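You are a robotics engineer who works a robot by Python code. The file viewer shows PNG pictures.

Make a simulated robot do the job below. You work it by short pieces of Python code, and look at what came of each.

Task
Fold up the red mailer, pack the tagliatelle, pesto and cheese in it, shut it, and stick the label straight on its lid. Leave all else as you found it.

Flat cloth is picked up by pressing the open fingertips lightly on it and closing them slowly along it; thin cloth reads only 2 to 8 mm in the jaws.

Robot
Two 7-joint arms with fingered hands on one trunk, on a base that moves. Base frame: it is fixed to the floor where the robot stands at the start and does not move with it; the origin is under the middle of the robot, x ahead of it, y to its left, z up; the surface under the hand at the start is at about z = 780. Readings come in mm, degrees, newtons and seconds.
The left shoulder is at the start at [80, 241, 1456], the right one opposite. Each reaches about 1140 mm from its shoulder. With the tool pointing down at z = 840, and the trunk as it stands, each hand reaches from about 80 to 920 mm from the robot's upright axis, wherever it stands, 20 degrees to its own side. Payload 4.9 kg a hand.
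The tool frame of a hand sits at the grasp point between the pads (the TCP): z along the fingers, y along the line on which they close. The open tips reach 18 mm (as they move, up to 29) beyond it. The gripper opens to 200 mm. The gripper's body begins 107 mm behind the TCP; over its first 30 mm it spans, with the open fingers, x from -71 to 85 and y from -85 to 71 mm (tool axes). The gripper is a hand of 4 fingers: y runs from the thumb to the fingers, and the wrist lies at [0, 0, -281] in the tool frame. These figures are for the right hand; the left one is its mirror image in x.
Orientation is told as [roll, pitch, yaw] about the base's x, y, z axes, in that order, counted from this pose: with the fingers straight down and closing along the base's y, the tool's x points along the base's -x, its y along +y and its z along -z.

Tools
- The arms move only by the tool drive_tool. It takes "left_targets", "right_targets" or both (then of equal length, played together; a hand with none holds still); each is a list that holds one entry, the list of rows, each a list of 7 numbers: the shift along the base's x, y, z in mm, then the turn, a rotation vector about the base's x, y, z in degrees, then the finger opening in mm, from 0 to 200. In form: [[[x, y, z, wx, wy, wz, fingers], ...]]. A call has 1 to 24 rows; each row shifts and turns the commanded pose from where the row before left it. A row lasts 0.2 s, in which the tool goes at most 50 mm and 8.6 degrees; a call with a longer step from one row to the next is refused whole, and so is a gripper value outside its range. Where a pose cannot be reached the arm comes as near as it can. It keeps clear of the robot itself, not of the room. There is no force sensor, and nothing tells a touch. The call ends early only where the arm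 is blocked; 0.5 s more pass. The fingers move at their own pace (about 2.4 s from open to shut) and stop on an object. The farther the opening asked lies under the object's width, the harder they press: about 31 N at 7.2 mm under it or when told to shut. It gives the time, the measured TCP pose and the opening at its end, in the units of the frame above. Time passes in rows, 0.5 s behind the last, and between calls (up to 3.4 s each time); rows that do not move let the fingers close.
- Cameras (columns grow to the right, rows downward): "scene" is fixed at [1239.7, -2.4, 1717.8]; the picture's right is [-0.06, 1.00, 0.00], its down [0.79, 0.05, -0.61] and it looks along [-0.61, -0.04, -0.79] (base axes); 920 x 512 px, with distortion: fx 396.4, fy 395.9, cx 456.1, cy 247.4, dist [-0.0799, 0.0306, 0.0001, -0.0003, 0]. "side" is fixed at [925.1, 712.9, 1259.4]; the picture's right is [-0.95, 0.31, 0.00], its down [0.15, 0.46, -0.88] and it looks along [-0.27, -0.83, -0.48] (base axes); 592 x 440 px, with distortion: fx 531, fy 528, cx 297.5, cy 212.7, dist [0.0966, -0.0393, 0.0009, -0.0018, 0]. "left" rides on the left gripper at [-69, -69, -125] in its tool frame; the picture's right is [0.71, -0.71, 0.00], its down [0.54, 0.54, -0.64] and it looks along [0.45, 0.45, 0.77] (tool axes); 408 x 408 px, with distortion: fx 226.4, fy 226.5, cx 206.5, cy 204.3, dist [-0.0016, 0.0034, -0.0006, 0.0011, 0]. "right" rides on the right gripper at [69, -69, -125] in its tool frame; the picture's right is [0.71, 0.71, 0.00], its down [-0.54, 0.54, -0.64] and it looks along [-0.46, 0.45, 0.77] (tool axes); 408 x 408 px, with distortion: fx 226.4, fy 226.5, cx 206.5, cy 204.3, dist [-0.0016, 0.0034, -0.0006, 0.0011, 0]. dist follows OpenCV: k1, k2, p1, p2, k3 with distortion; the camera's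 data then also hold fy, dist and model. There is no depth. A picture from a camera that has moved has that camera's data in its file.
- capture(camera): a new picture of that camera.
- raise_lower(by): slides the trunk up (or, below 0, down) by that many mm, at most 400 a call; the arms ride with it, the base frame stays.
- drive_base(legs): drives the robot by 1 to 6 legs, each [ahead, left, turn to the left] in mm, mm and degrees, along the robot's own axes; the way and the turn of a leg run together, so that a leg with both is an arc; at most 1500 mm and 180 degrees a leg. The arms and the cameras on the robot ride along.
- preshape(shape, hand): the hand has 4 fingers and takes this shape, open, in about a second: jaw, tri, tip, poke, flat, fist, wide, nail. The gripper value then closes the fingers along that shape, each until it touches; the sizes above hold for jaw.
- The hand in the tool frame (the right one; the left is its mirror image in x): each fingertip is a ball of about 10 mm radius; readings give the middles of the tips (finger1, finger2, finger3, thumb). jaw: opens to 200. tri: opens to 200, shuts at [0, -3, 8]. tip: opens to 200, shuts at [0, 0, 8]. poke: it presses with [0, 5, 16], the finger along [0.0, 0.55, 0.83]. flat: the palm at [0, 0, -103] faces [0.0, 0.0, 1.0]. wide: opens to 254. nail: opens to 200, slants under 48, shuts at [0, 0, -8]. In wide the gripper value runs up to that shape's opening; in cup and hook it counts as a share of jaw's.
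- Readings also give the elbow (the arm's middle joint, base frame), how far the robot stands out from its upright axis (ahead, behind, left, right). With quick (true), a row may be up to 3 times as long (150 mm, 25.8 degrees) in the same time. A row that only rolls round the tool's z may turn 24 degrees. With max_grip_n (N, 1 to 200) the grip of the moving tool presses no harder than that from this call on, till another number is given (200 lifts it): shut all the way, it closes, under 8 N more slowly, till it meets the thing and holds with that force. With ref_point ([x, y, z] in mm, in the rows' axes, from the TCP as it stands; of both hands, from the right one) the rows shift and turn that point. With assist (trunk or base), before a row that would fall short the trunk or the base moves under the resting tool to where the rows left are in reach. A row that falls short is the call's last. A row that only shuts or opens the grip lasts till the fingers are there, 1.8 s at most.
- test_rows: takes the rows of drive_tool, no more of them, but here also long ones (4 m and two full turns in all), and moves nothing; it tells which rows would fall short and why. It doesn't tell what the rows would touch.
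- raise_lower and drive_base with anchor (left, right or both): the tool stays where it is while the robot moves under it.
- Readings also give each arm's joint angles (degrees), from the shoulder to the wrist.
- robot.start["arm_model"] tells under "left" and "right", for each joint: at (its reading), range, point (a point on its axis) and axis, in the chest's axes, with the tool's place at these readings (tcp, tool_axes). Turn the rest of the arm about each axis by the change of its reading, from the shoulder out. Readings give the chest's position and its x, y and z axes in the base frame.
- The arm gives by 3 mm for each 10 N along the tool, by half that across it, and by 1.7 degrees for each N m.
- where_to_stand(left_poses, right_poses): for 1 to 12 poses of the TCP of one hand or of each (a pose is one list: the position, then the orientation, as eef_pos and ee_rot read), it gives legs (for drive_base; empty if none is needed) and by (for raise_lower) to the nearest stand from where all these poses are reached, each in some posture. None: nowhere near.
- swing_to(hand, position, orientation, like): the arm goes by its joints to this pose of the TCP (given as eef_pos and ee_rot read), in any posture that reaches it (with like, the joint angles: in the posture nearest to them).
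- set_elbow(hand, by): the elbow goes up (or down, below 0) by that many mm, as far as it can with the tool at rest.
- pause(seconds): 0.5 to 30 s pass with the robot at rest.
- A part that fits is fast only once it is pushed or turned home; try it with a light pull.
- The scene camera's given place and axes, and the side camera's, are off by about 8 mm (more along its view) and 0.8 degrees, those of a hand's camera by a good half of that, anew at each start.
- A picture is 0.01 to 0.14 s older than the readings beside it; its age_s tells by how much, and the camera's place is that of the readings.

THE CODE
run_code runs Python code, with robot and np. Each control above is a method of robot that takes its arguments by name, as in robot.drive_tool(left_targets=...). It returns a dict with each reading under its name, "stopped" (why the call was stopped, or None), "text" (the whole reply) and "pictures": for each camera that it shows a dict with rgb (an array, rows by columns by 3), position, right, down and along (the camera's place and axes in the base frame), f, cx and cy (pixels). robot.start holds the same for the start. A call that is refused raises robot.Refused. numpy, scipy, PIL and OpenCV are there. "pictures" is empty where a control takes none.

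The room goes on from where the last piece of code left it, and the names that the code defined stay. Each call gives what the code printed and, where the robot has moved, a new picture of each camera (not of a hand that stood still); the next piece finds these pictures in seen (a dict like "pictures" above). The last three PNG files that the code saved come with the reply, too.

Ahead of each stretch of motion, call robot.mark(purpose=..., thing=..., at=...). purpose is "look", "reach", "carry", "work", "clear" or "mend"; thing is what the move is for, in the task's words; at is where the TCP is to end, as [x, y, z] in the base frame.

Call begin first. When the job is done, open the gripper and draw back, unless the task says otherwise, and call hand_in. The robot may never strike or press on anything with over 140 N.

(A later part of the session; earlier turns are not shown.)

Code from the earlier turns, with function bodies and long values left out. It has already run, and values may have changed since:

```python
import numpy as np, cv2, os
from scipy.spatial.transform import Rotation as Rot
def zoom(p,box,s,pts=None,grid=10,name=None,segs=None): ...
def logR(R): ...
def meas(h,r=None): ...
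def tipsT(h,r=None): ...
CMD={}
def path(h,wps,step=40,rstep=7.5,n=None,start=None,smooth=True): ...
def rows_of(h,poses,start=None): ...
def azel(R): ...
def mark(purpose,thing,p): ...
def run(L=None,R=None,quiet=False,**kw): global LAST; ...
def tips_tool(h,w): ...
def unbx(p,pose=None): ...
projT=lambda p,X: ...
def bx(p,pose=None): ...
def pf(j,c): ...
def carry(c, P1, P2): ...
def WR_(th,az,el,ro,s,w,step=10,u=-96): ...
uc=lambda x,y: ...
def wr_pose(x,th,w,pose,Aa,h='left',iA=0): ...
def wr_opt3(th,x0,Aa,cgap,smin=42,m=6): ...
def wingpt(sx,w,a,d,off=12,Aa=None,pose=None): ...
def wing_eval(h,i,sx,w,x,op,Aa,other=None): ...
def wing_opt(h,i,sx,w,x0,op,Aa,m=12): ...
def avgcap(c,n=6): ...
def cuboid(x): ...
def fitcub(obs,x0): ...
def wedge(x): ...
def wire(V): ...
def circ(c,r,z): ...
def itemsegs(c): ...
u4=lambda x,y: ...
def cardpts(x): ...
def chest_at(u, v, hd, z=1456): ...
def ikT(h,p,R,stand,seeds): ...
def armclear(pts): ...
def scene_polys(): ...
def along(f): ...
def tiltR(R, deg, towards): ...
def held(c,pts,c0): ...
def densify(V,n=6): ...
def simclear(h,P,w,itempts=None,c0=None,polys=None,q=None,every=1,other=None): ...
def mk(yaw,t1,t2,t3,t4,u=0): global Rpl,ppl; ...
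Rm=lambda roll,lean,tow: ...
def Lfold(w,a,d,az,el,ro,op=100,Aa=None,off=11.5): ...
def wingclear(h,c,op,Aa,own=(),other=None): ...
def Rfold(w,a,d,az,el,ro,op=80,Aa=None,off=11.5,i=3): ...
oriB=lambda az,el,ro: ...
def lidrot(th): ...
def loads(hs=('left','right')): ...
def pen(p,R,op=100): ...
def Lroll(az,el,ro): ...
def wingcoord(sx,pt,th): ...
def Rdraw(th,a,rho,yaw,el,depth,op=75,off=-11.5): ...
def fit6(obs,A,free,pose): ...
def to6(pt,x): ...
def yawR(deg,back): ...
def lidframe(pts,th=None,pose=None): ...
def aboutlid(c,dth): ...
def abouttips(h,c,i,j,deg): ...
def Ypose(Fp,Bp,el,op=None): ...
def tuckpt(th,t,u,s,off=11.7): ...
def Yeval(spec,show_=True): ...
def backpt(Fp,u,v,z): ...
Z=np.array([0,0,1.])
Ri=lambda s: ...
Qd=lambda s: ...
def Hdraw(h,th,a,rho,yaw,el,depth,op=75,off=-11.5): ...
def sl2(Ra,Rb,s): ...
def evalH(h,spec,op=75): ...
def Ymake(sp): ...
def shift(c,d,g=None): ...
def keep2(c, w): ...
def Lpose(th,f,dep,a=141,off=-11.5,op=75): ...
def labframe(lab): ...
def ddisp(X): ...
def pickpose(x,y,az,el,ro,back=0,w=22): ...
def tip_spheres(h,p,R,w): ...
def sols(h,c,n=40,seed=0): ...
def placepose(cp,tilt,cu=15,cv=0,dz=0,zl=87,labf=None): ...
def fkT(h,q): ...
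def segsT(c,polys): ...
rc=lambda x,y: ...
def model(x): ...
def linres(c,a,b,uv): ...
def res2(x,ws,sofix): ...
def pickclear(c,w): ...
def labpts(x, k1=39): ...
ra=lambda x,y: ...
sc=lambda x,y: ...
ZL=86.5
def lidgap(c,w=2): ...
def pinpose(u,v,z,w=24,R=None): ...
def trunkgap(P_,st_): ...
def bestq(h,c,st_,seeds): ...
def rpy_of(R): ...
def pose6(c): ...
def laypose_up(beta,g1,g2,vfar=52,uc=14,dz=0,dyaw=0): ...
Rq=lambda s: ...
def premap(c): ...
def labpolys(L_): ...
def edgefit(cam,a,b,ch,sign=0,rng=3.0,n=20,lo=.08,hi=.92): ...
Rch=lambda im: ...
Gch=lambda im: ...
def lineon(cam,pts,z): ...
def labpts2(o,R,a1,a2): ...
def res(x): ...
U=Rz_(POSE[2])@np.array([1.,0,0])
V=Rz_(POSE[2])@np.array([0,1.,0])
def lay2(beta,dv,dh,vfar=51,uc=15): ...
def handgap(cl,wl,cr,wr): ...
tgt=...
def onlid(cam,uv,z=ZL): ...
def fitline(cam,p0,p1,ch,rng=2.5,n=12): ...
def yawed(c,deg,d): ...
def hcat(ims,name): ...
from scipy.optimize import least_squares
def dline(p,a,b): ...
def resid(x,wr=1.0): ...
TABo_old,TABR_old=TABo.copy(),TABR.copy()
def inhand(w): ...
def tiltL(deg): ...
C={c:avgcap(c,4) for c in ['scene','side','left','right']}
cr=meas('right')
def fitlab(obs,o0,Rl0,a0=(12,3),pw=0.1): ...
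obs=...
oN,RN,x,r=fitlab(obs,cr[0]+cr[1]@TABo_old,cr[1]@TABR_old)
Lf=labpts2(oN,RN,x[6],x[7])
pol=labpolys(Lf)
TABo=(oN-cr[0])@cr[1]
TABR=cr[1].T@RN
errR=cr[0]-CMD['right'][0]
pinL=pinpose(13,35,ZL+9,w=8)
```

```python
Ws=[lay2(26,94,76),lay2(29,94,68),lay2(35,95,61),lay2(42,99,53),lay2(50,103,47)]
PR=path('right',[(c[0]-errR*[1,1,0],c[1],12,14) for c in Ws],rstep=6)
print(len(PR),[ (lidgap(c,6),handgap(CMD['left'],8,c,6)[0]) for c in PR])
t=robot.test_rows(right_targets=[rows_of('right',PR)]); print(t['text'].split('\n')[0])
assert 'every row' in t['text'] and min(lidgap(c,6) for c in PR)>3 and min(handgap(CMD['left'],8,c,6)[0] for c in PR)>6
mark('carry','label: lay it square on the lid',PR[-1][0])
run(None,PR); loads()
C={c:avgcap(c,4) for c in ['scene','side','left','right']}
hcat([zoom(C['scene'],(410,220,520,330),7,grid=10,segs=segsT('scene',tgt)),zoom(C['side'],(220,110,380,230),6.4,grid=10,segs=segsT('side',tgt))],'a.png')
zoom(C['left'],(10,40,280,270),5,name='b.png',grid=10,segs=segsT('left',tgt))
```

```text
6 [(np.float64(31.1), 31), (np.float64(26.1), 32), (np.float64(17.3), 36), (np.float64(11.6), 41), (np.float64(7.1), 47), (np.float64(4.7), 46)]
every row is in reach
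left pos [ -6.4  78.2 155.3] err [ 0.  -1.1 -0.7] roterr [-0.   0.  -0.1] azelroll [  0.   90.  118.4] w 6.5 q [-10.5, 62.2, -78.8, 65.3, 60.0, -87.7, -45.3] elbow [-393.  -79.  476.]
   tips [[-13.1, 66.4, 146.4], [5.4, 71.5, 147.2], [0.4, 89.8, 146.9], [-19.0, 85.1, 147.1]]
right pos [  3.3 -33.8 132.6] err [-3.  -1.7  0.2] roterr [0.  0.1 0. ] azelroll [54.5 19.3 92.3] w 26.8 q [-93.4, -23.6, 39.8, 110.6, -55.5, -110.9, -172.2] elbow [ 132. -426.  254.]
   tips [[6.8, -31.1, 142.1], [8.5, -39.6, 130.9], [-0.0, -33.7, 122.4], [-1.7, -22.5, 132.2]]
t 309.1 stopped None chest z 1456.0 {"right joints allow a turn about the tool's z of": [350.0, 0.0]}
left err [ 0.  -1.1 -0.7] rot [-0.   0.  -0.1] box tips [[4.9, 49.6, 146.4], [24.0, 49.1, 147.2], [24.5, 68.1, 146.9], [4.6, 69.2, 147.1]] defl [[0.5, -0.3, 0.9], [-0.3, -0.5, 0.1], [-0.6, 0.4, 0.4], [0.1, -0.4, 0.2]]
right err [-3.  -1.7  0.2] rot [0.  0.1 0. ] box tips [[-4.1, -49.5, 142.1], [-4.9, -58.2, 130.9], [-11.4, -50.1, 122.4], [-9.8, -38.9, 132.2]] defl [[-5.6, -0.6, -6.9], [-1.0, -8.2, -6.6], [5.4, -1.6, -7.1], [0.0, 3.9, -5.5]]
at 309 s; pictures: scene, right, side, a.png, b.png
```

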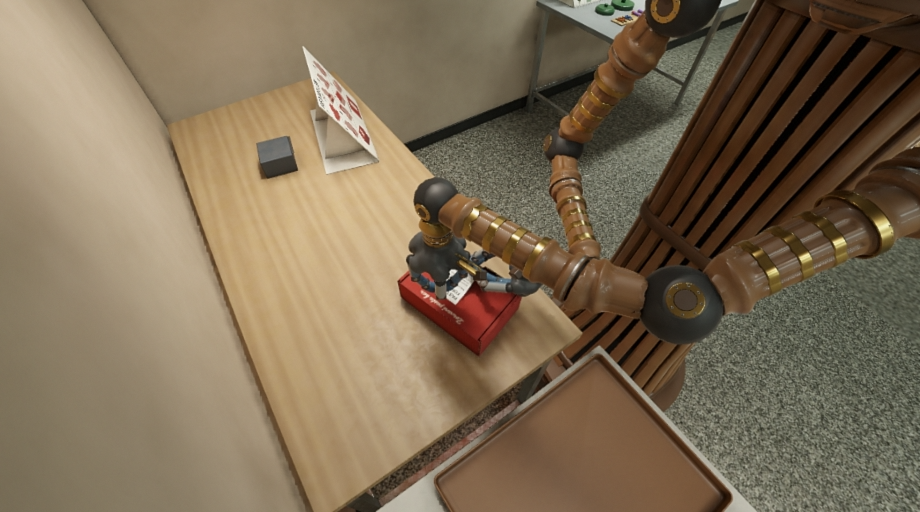

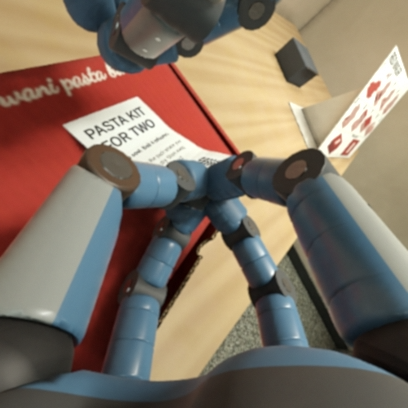

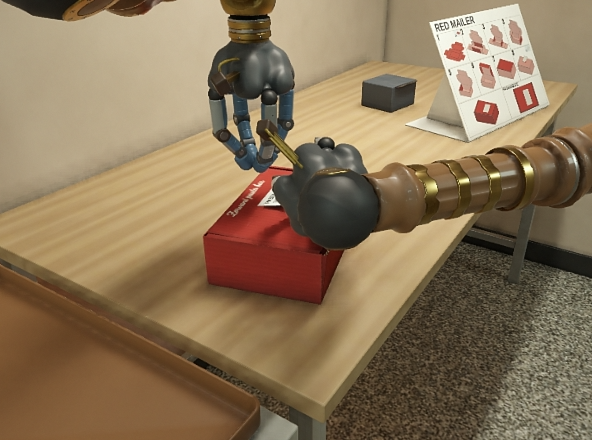

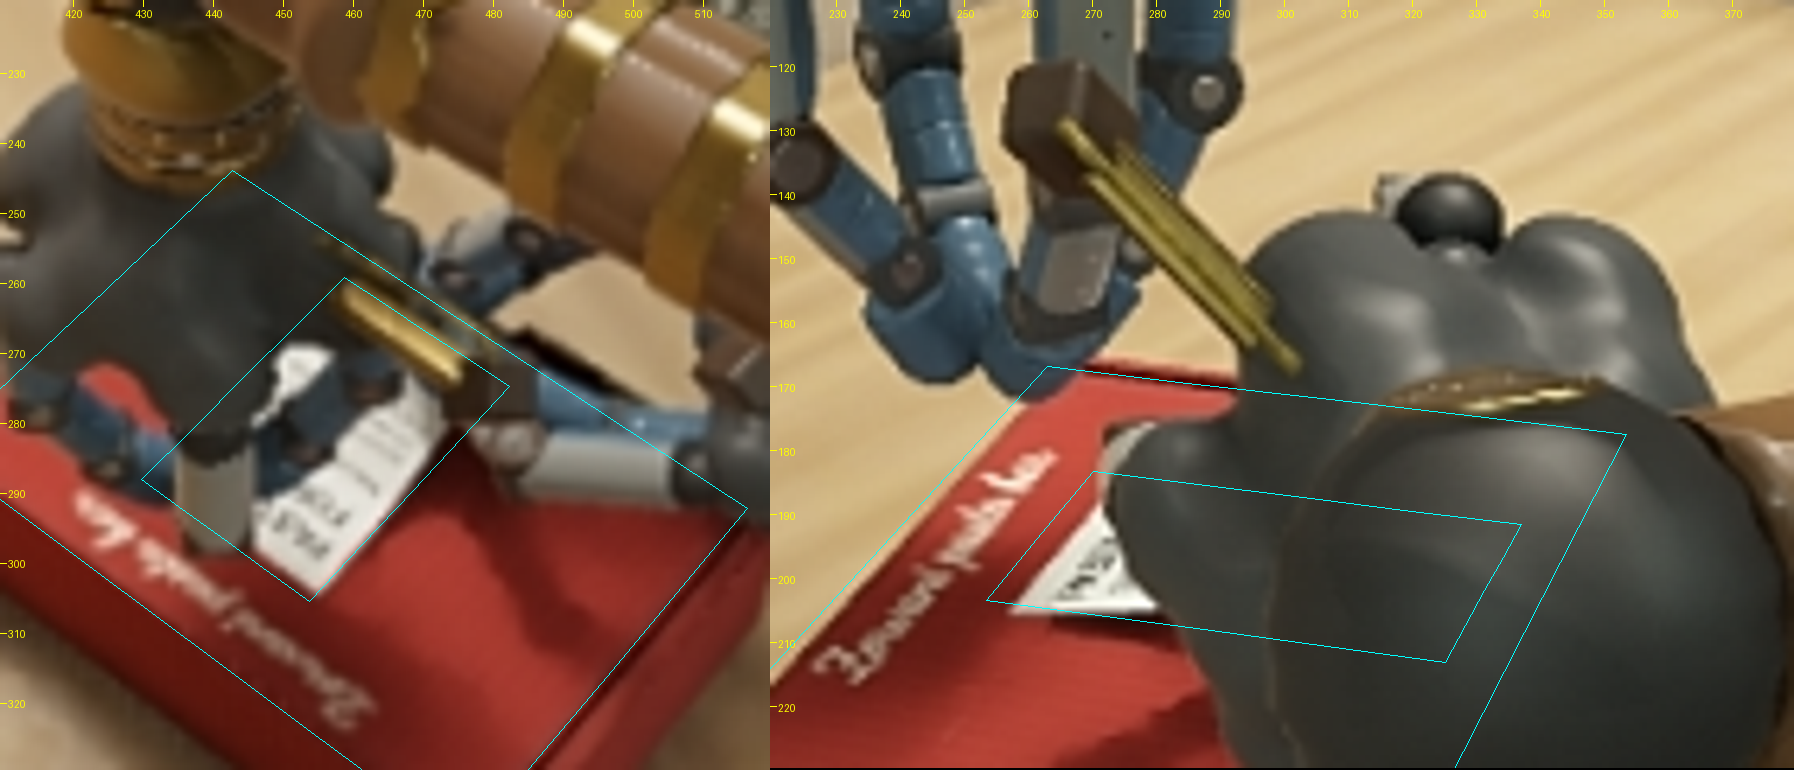

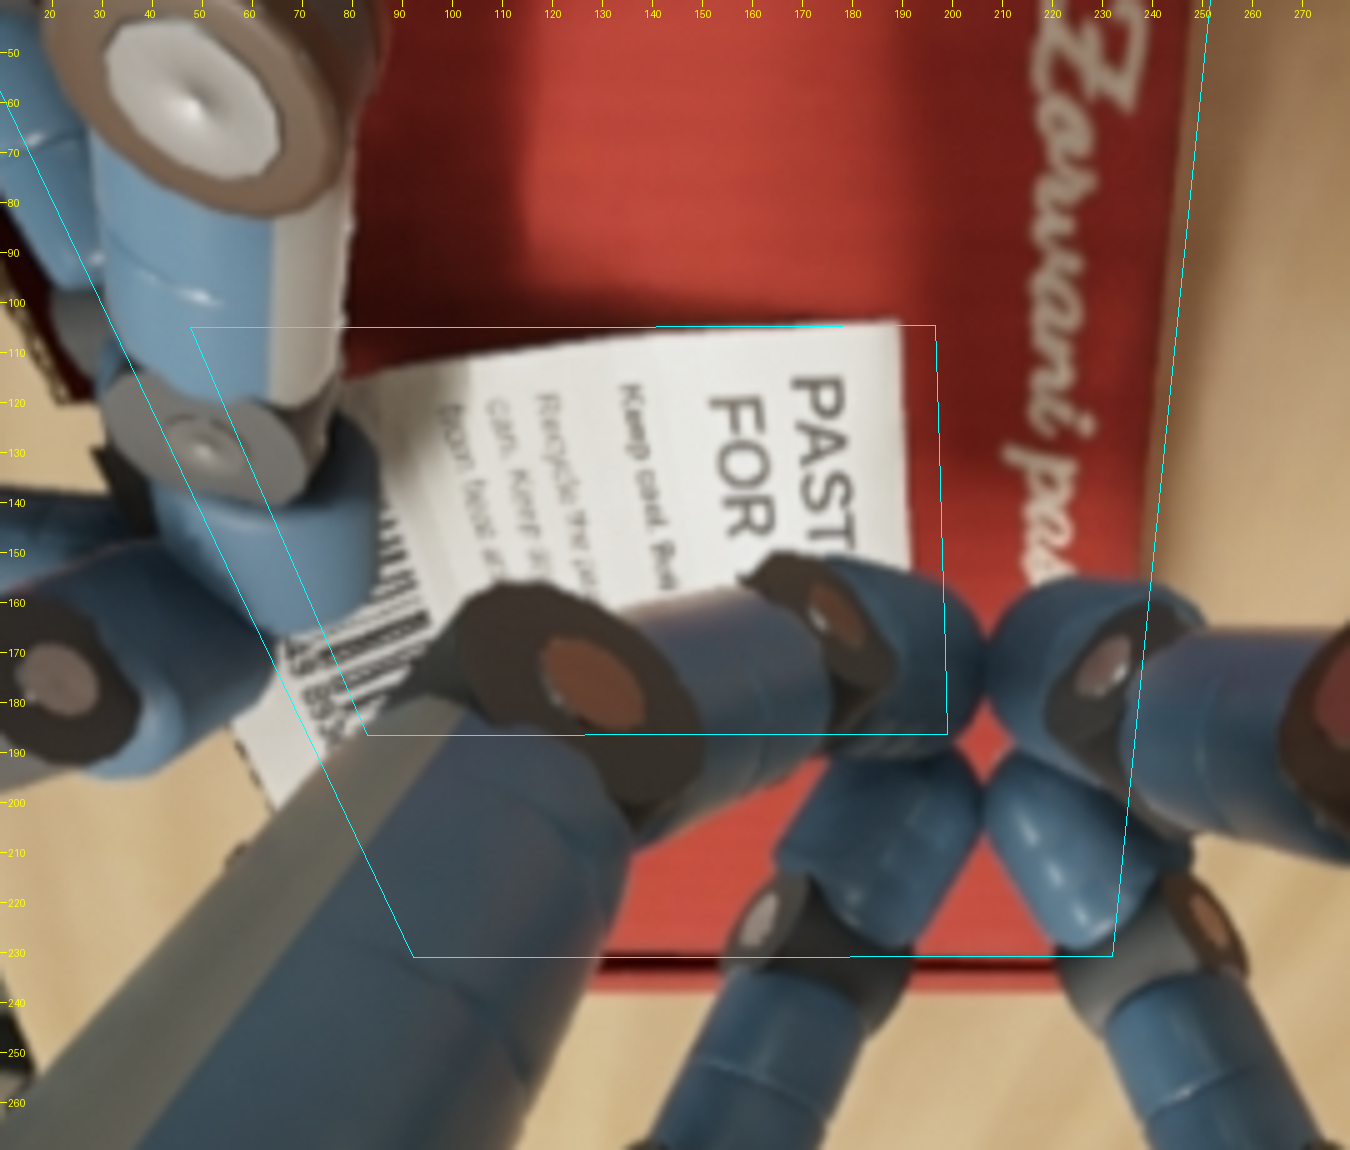

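```python
print('label far edge',fitline('left',(189.3,107),(191.6,150),Gch))
print('lid back edge',fitline('left',(247.5,45),(237.5,150),Gch))
print('corner',onlid('left',(189,103.5)).round(1))
zoom(C['right'],(0,40,260,220),5.4,name='a.png',grid=10,segs=segsT('right',tgt))
zoom(C['side'],(250,180,290,215),25,name='b.png',grid=5)
```

```text
label far edge (np.float64(-0.25), [-4.0, 45.2], 0.1)
lid back edge (np.float64(-0.16), [-23.8, 86.0], 0.12)
corner [-24.9  44.9  86.5]
at 309 s; pictures: a.png, b.png
```

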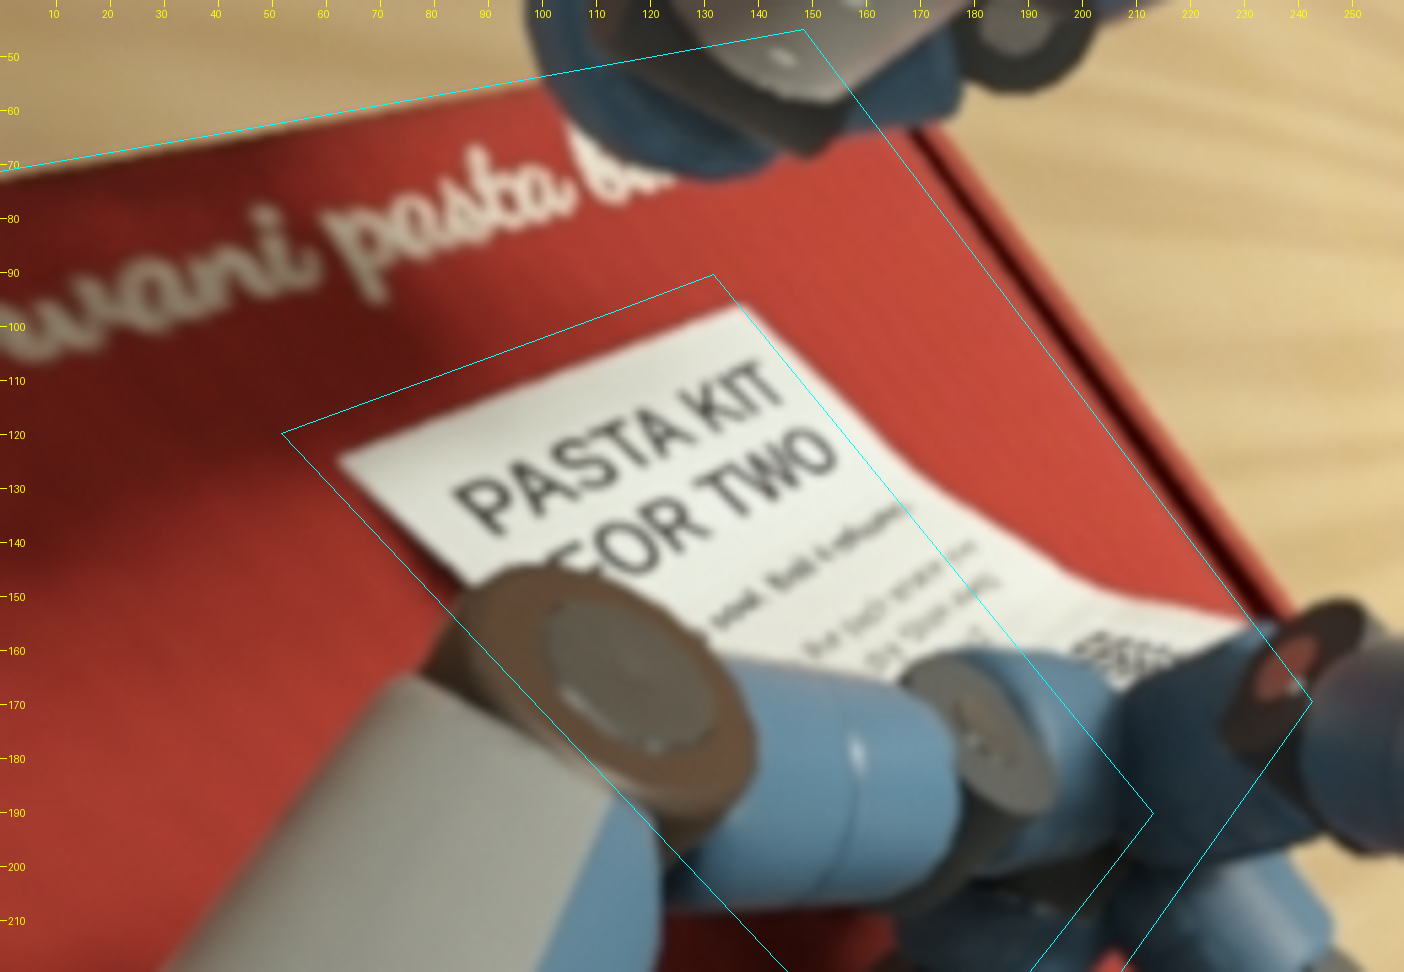

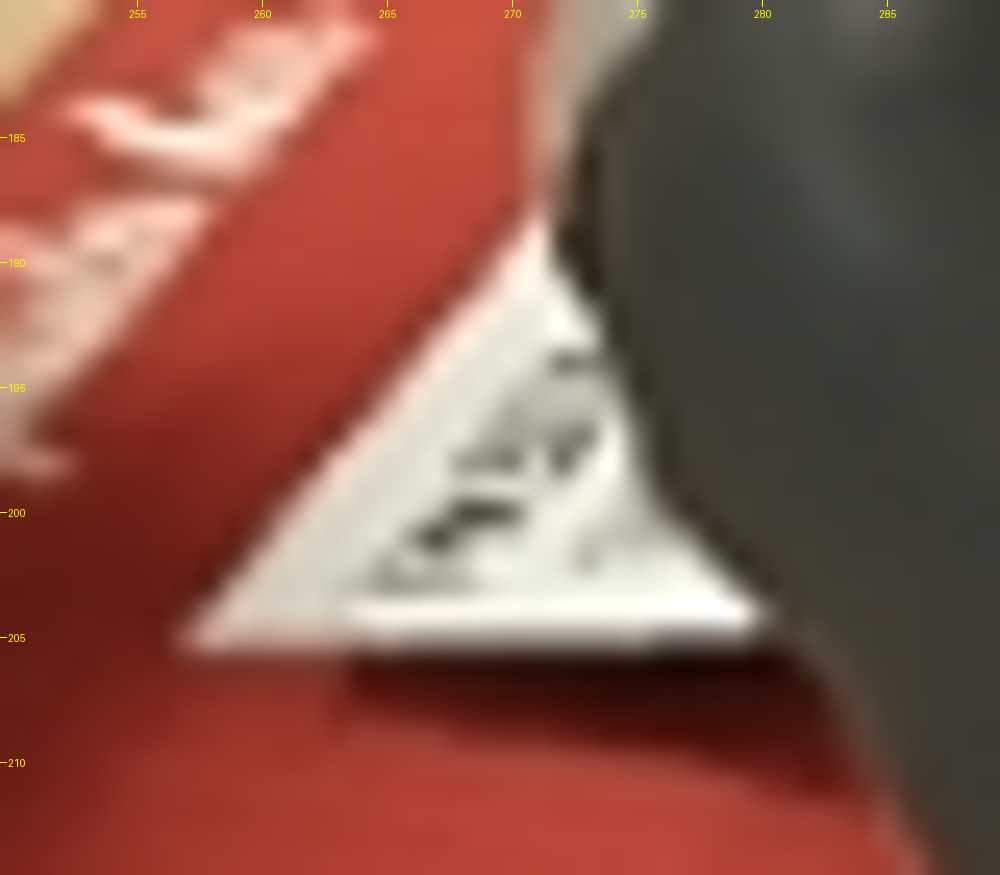

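```python
def pin2(u,v,z,tl,w=8):
    R=tiltL(tl); tp=tips_tool('left',w)@R.T; m=tp[np.argsort(tp[:,2])[:2]].mean(0); return (bx((u,v,z))-m,R,w)
cR=meas('right'); cR7=(cR[0]+7*V,cR[1])
print('lidgap',lidgap(cR,6),lidgap(cR7,6))
for tl in(5,10,15,20):
    for v in(35,38):
        print(tl,v,[handgap(pin2(13,v,z,tl),8,cR7,6) for z in(130,110,94)],unbx(pin2(13,v,95,tl)[0]+tips_tool('left',8)@tiltL(tl).T).round(0).tolist())
errL=meas('left')[0]-CMD['left'][0]; print(errL)
```

```text
lidgap 4.9 4.9
5 35 [(12, 39, 54), (5, 37, 54), (-1, 35, 54)] [[3.0, 15.0, 97.0], [23.0, 15.0, 97.0], [23.0, 35.0, 95.0], [3.0, 35.0, 95.0]]
5 38 [(15, 39, 54), (7, 37, 54), (1, 35, 54)] [[3.0, 18.0, 97.0], [23.0, 18.0, 97.0], [23.0, 38.0, 95.0], [3.0, 38.0, 95.0]]
10 35 [(15, 39, 54), (8, 37, 54), (4, 35, 54)] [[3.0, 16.0, 98.0], [23.0, 16.0, 98.0], [23.0, 35.0, 95.0], [3.0, 35.0, 95.0]]
10 38 [(17, 39, 54), (11, 37, 54), (7, 35, 54)] [[3.0, 19.0, 98.0], [23.0, 19.0, 98.0], [23.0, 38.0, 95.0], [3.0, 38.0, 95.0]]
15 35 [(17, 39, 54), (12, 38, 54), (8, 36, 54)] [[3.0, 16.0, 100.0], [23.0, 16.0, 100.0], [23.0, 35.0, 95.0], [3.0, 35.0, 95.0]]
15 38 [(20, 39, 54), (14, 38, 54), (11, 36, 54)] [[3.0, 19.0, 100.0], [23.0, 19.0, 100.0], [23.0, 38.0, 95.0], [3.0, 38.0, 95.0]]
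20 35 [(20, 39, 54), (15, 38, 54), (13, 37, 54)] [[3.0, 16.0, 102.0], [23.0, 16.0, 102.0], [23.0, 35.0, 95.0], [3.0, 35.0, 95.0]]
20 38 [(22, 39, 54), (17, 38, 54), (16, 37, 54)] [[3.0, 19.0, 102.0], [23.0, 19.0, 102.0], [23.0, 38.0, 95.0], [3.0, 38.0, 95.0]]
[ 0.01 -1.12 -0.7 ]
at 309 s; pictures: none, as the robot has not moved
```

```python
TL=18
zs=[(50,132),(42,114),(38,103),(37,97),(37,92),(37,88),(37,86),(37,86),(37,86)]
tls=[7,14,18,18,18,18,18,18,18]
PL=[]
for (v,z),tl in zip(zs,tls):
    c=pin2(12,v+(6 if tl<10 else 0),z,tl); PL.append((c[0]-errL*[1,1,0],c[1],8))
c0=CMD['right']; dv=[2,4,5,6.5,7.5,7.5,7.5,7.5,7.5]
PR=[shift(c0,(0,d,0)) for d in dv]
print([handgap(l,8,(cR[0]+d*V,cR[1]),6)[0] for l,d in zip(PL,dv)])
t=robot.test_rows(left_targets=[rows_of('left',PL)],right_targets=[rows_of('right',PR)]); print(t['text'].split('\n')[0])
assert 'every row' in t['text']
mark('work','label: press its far end onto the lid',PL[-1][0])
run(PL,PR); loads()
C={c:avgcap(c,4) for c in ['scene','side','left','right']}
hcat([zoom(C['scene'],(410,220,520,330),7,grid=10,segs=segsT('scene',tgt)),zoom(C['side'],(220,110,380,230),6.4,grid=10,segs=segsT('side',tgt))],'a.png')
hcat([zoom(C[c],(0,0,300,300),3,grid=20,segs=segsT(c,tgt)) for c in('left','right')],'b.png')
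```

```text
[37, 22, 18, 15, 13, 12, 12, 12, 12]
every row is in reach
left pos [ -0.5  52.1 105.6] err [0.1 1.3 8.9] roterr [-0.   0.3 -0.2] azelroll [164.4  72.  -45.9] w 8.6 q [-16.4, 59.2, -70.9, 46.3, 72.5, -86.2, -60.7] elbow [-356. -101.  457.]
   tips [[-6.6, 38.2, 100.1], [10.6, 42.8, 100.9], [6.9, 59.3, 96.6], [-9.9, 55.0, 97.7]]
right pos [  0.6 -28.4 131.7] err [-3.5 -3.5 -0.7] roterr [-0.  -0.1 -0.1] azelroll [54.6 19.2 92.1] w 26.9 q [-95.1, -23.1, 41.9, 109.6, -55.0, -110.5, -172.5] elbow [ 126. -423.  253.]
   tips [[4.1, -25.6, 141.2], [4.8, -35.1, 130.2], [-2.6, -28.1, 121.0], [-4.4, -17.1, 131.3]]
t 311.4 stopped None chest z 1455.9 {"left joints allow a turn about the tool's z of": [110.0, -240.0], "right joints allow a turn about the tool's z of": [350.0, 0.0]}
left err [0.1 1.3 8.9] rot [-0.   0.3 -0.2] box tips [[3.0, 20.7, 100.1], [20.8, 20.2, 100.9], [22.0, 37.1, 96.6], [4.6, 37.7, 97.7]] defl [[0.5, -0.3, 0.9], [-1.4, -1.2, 0.2], [-2.3, 1.4, -1.0], [-0.4, 2.9, -2.1]]
right err [-3.5 -3.5 -0.7] rot [-0.  -0.1 -0.1] box tips [[-5.1, -43.5, 141.2], [-7.1, -52.8, 130.2], [-12.3, -43.9, 121.0], [-10.8, -32.9, 131.3]] defl [[-5.6, -0.6, -6.9], [-1.3, -8.0, -7.9], [5.0, -1.7, -6.8], [-0.0, 3.9, -5.5]]
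at 311 s; pictures: scene, right, left, side, a.png, b.png
```

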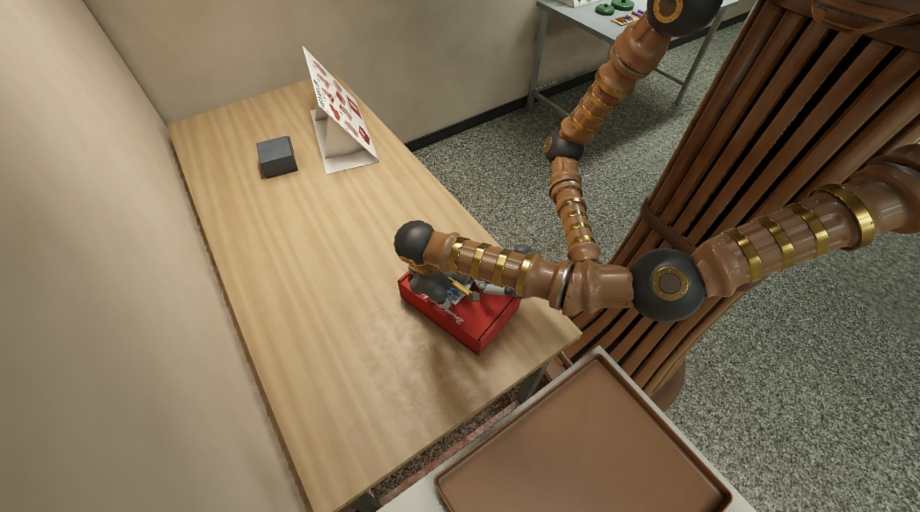

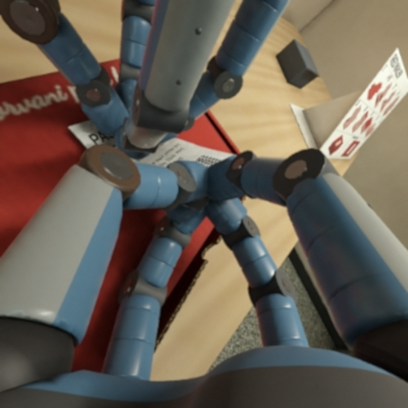

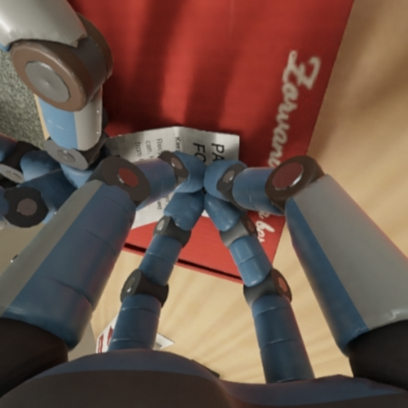

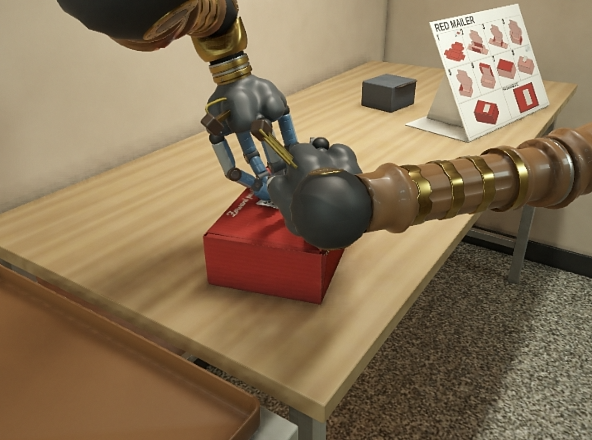

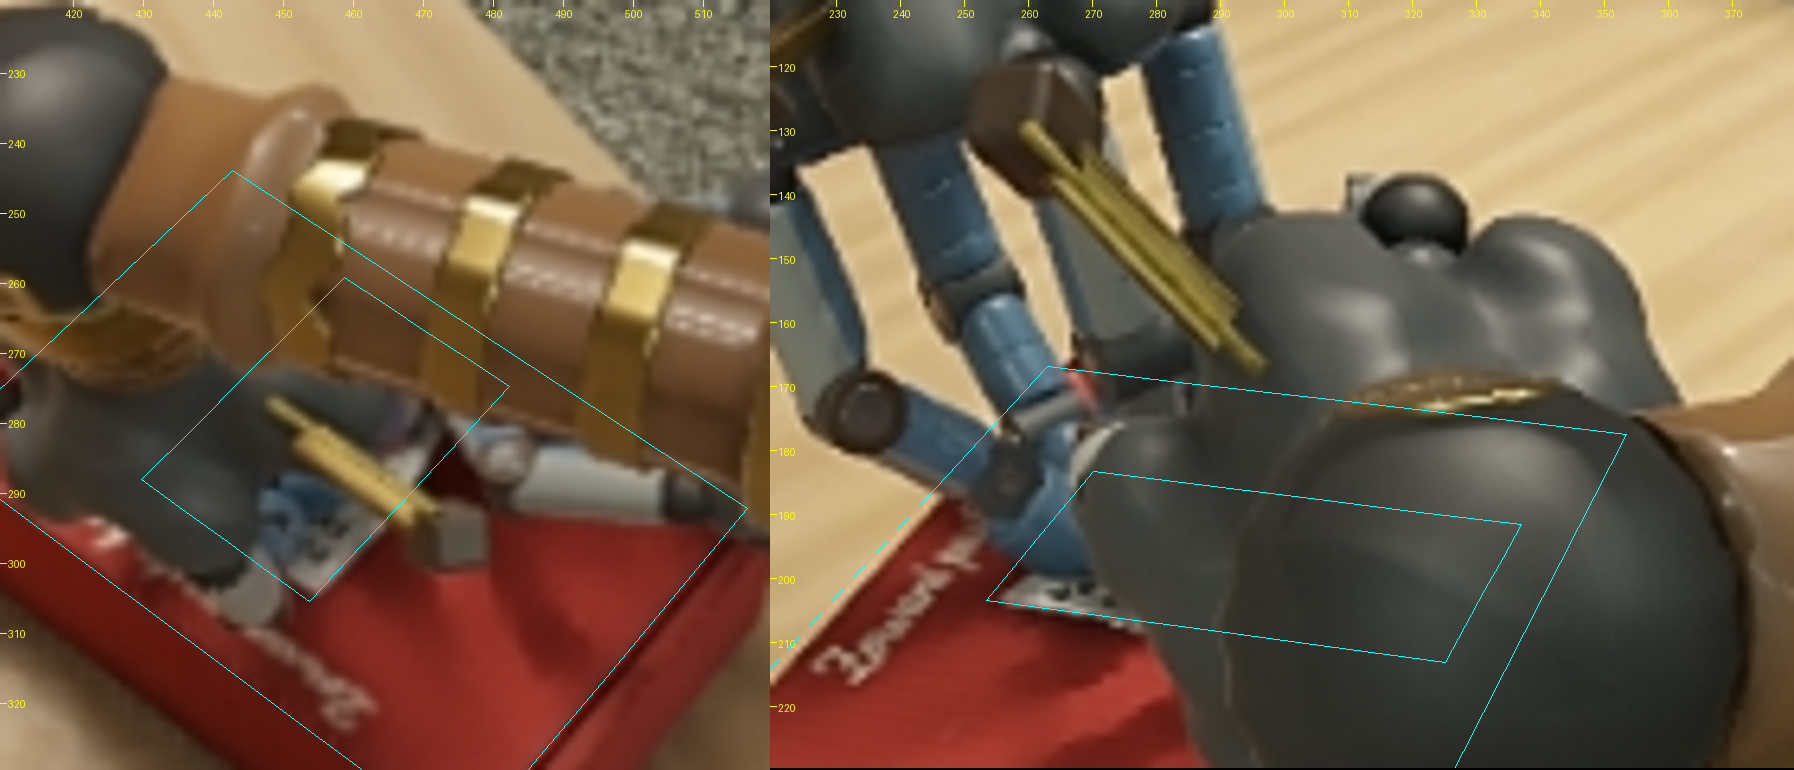

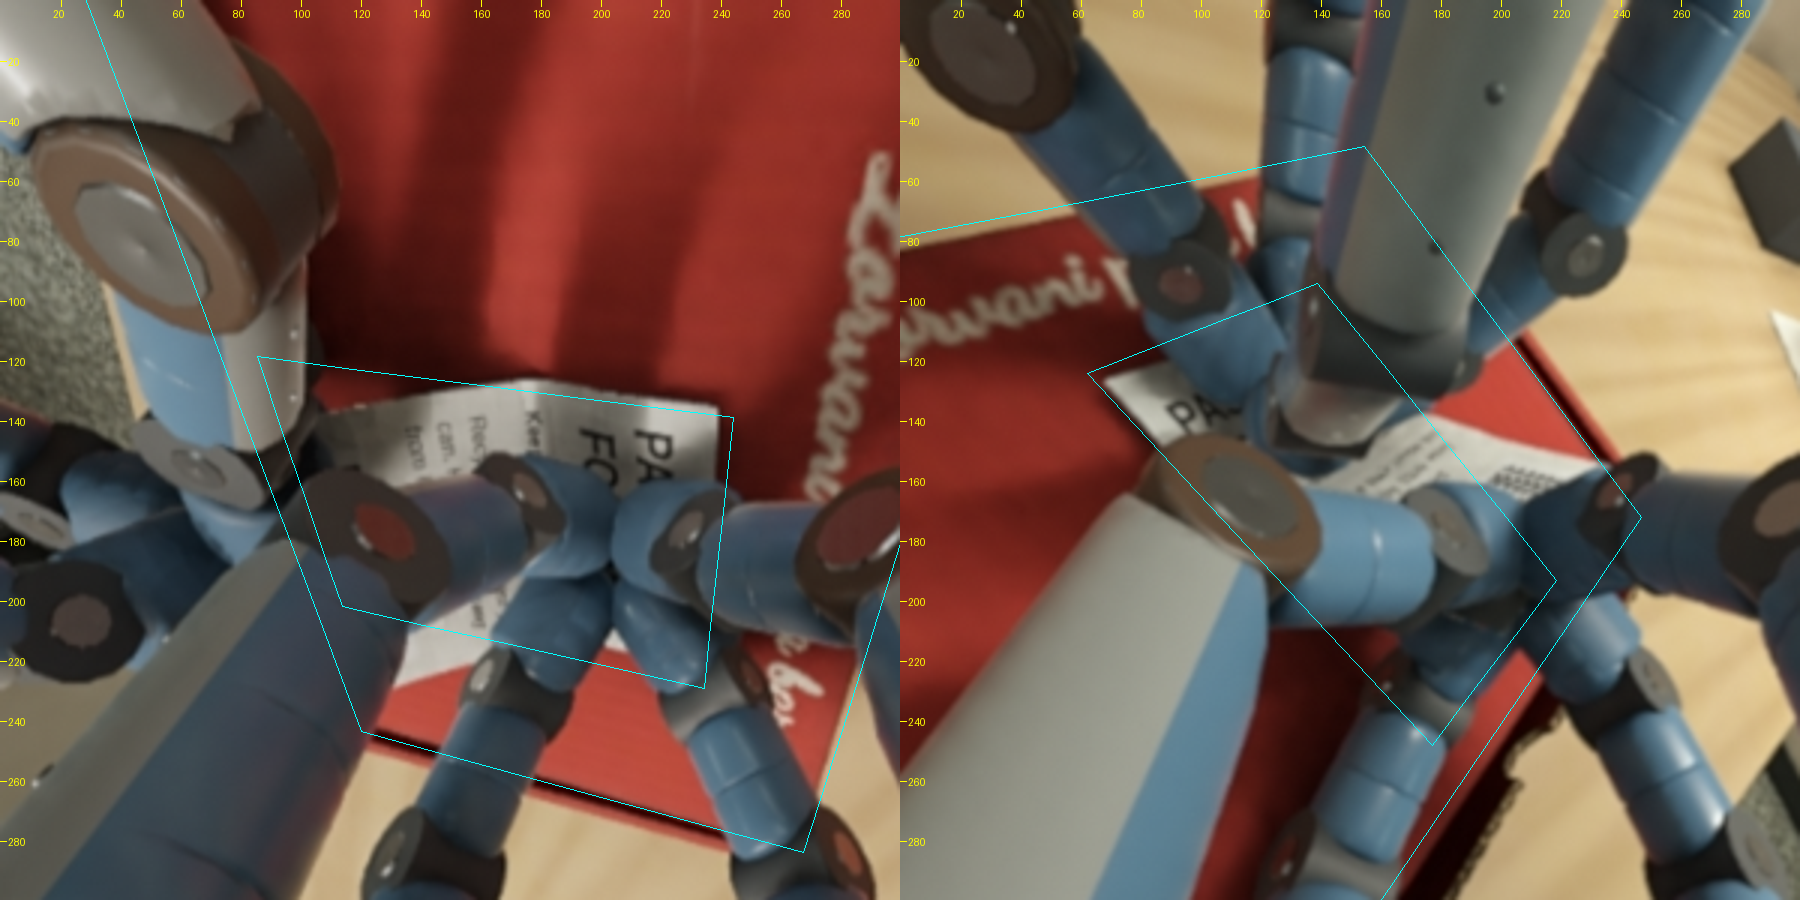

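```python
print('near edge',fitline('left',(182,127),(235,134),Gch))
print('far edge',fitline('left',(239,138),(238,158),Gch,n=8))
print('lid back',fitline('left',(310,100),(288,150),Gch) if 0 else '')
cR=meas('right'); cL=meas('left')
for w in(6,20,32,40):
    for d in((0,0,0),(0,-4,4),(0,-10,6),(0,-20,6),(0,-45,6)):
        c=shift((cR[0],cR[1],w),d); print(w,d,lidgap(c,w),handgap(cL,8,c,w),unbx(c[0]+tips_tool('right',w)@c[1].T).round(0)[[1,2,3]].tolist())
```

```text
near edge (np.float64(-2.06), [-26.2, 27.8], 0.19)
far edge (np.float64(2.23), [-17.3, 48.0], 0.07)
lid back 
6 (0, 0, 0) 4.0 (17, 36, 54) [[2.0, -55.0, 129.0], [-6.0, -44.0, 117.0], [-6.0, -30.0, 130.0]]
6 (0, -4, 4) 8.0 (20, 36, 54) [[2.0, -59.0, 133.0], [-6.0, -48.0, 121.0], [-6.0, -34.0, 134.0]]
6 (0, -10, 6) 10.0 (25, 36, 54) [[2.0, -65.0, 135.0], [-6.0, -54.0, 123.0], [-6.0, -40.0, 136.0]]
6 (0, -20, 6) 10.0 (35, 34, 53) [[2.0, -75.0, 135.0], [-6.0, -64.0, 123.0], [-6.0, -50.0, 136.0]]
6 (0, -45, 6) 13.2 (59, 34, 52) [[2.0, -100.0, 135.0], [-6.0, -89.0, 123.0], [-6.0, -75.0, 136.0]]
20 (0, 0, 0) -2.9 (11, 36, 54) [[4.0, -62.0, 128.0], [-9.0, -44.0, 110.0], [-8.0, -24.0, 130.0]]
20 (0, -4, 4) 1.1 (14, 36, 54) [[4.0, -66.0, 132.0], [-9.0, -48.0, 114.0], [-8.0, -28.0, 134.0]]
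20 (0, -10, 6) 3.1 (19, 36, 54) [[4.0, -72.0, 134.0], [-9.0, -54.0, 116.0], [-8.0, -34.0, 136.0]]
20 (0, -20, 6) 3.1 (29, 36, 54) [[4.0, -82.0, 134.0], [-9.0, -64.0, 116.0], [-8.0, -44.0, 136.0]]
20 (0, -45, 6) 7.9 (52, 34, 53) [[4.0, -107.0, 134.0], [-9.0, -89.0, 116.0], [-8.0, -69.0, 136.0]]
32 (0, 0, 0) -8.4 (7, 36, 54) [[6.0, -67.0, 128.0], [-11.0, -45.0, 105.0], [-10.0, -18.0, 130.0]]
32 (0, -4, 4) -4.4 (10, 36, 54) [[6.0, -71.0, 132.0], [-11.0, -49.0, 109.0], [-10.0, -22.0, 134.0]]
32 (0, -10, 6) -2.4 (15, 36, 54) [[6.0, -77.0, 134.0], [-11.0, -55.0, 111.0], [-10.0, -28.0, 136.0]]
32 (0, -20, 6) -2.4 (24, 35, 54) [[6.0, -87.0, 134.0], [-11.0, -65.0, 111.0], [-10.0, -38.0, 136.0]]
32 (0, -45, 6) 3.1 (47, 34, 53) [[6.0, -112.0, 134.0], [-11.0, -90.0, 111.0], [-10.0, -63.0, 136.0]]
40 (0, 0, 0) -11.7 (5, 36, 54) [[7.0, -71.0, 128.0], [-12.0, -45.0, 101.0], [-11.0, -14.0, 130.0]]
40 (0, -4, 4) -7.7 (7, 36, 54) [[7.0, -75.0, 132.0], [-12.0, -49.0, 105.0], [-11.0, -18.0, 134.0]]
40 (0, -10, 6) -5.7 (12, 35, 54) [[7.0, -81.0, 134.0], [-12.0, -55.0, 107.0], [-11.0, -24.0, 136.0]]
40 (0, -20, 6) -5.7 (21, 35, 54) [[7.0, -91.0, 134.0], [-12.0, -65.0, 107.0], [-11.0, -34.0, 136.0]]
40 (0, -45, 6) -0.2 (44, 34, 54) [[7.0, -116.0, 134.0], [-12.0, -90.0, 107.0], [-11.0, -59.0, 136.0]]
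at 311 s; pictures: none, as the robot has not moved
```

```python
c0=CMD['right']
ds=[(0,0,4),(0,-2,11),(0,-7,13),(0,-14,13),(0,-22,12),(0,-30,12),(0,-38,12)]
PR=[shift(c0,d,32) for d in ds]
t=robot.test_rows(right_targets=[rows_of('right',PR)]); print(t['text'].split('\n')[0])
assert 'every row' in t['text']
mark('clear','label: slide the right fingers off it',PR[-1][0])
run(None,PR); loads()
C={c:avgcap(c,4) for c in ['scene','side','left','right']}
hcat([zoom(C['scene'],(410,220,520,330),7,grid=10,segs=segsT('scene',tgt)),zoom(C['side'],(220,110,380,230),6.4,grid=10,segs=segsT('side',tgt))],'a.png')
hcat([zoom(C[c],(0,0,300,300),3,grid=20,segs=segsT(c,tgt)) for c in('left','right')],'b.png')
```

```text
every row is in reach
left pos [  1.4  52.5 106.2] err [2.1 1.7 9.5] roterr [ 0.1  0.2 -0.2] azelroll [164.   72.2 -45.5] w 8.2 q [-16.4, 59.3, -70.8, 46.4, 72.4, -86.1, -60.7] elbow [-356. -102.  460.]
   tips [[-4.7, 38.6, 100.6], [14.3, 44.4, 101.2], [7.6, 62.5, 95.8], [-9.3, 55.9, 95.9]]
right pos [ 11.4 -64.9 145.1] err [-3.6 -3.5  0.7] roterr [0.1 0.  0.1] azelroll [54.4 19.2 92.3] w 32.6 q [-89.2, -26.0, 33.8, 114.8, -56.3, -113.3, -172.2] elbow [ 147. -440.  258.]
   tips [[25.0, -56.0, 165.5], [32.1, -82.0, 141.5], [11.0, -65.0, 117.9], [3.7, -40.0, 143.4]]
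t 313.3 stopped None chest z 1456.1 {"right joints allow a turn about the tool's z of": [350.0, 0.0]}
left err [2.1 1.7 9.5] rot [ 0.1  0.2 -0.2] box tips [[4.9, 20.6, 100.6], [24.8, 20.7, 101.2], [23.5, 39.9, 95.8], [5.5, 38.4, 95.9]] defl [[0.5, -0.3, 0.9], [0.5, -0.3, 0.2], [-0.3, -1.3, -0.5], [-0.1, 1.0, -0.1]]
right err [-3.6 -3.5  0.7] rot [0.1 0.  0.1] box tips [[6.2, -78.6, 165.5], [5.5, -105.5, 141.5], [-9.9, -83.2, 117.9], [-9.6, -57.2, 143.4]] defl [[-1.4, -0.3, 0.6], [-0.1, 0.0, -0.4], [0.2, 0.9, 0.5], [0.1, 1.3, 0.3]]
at 313 s; pictures: scene, right, side, a.png, b.png
```

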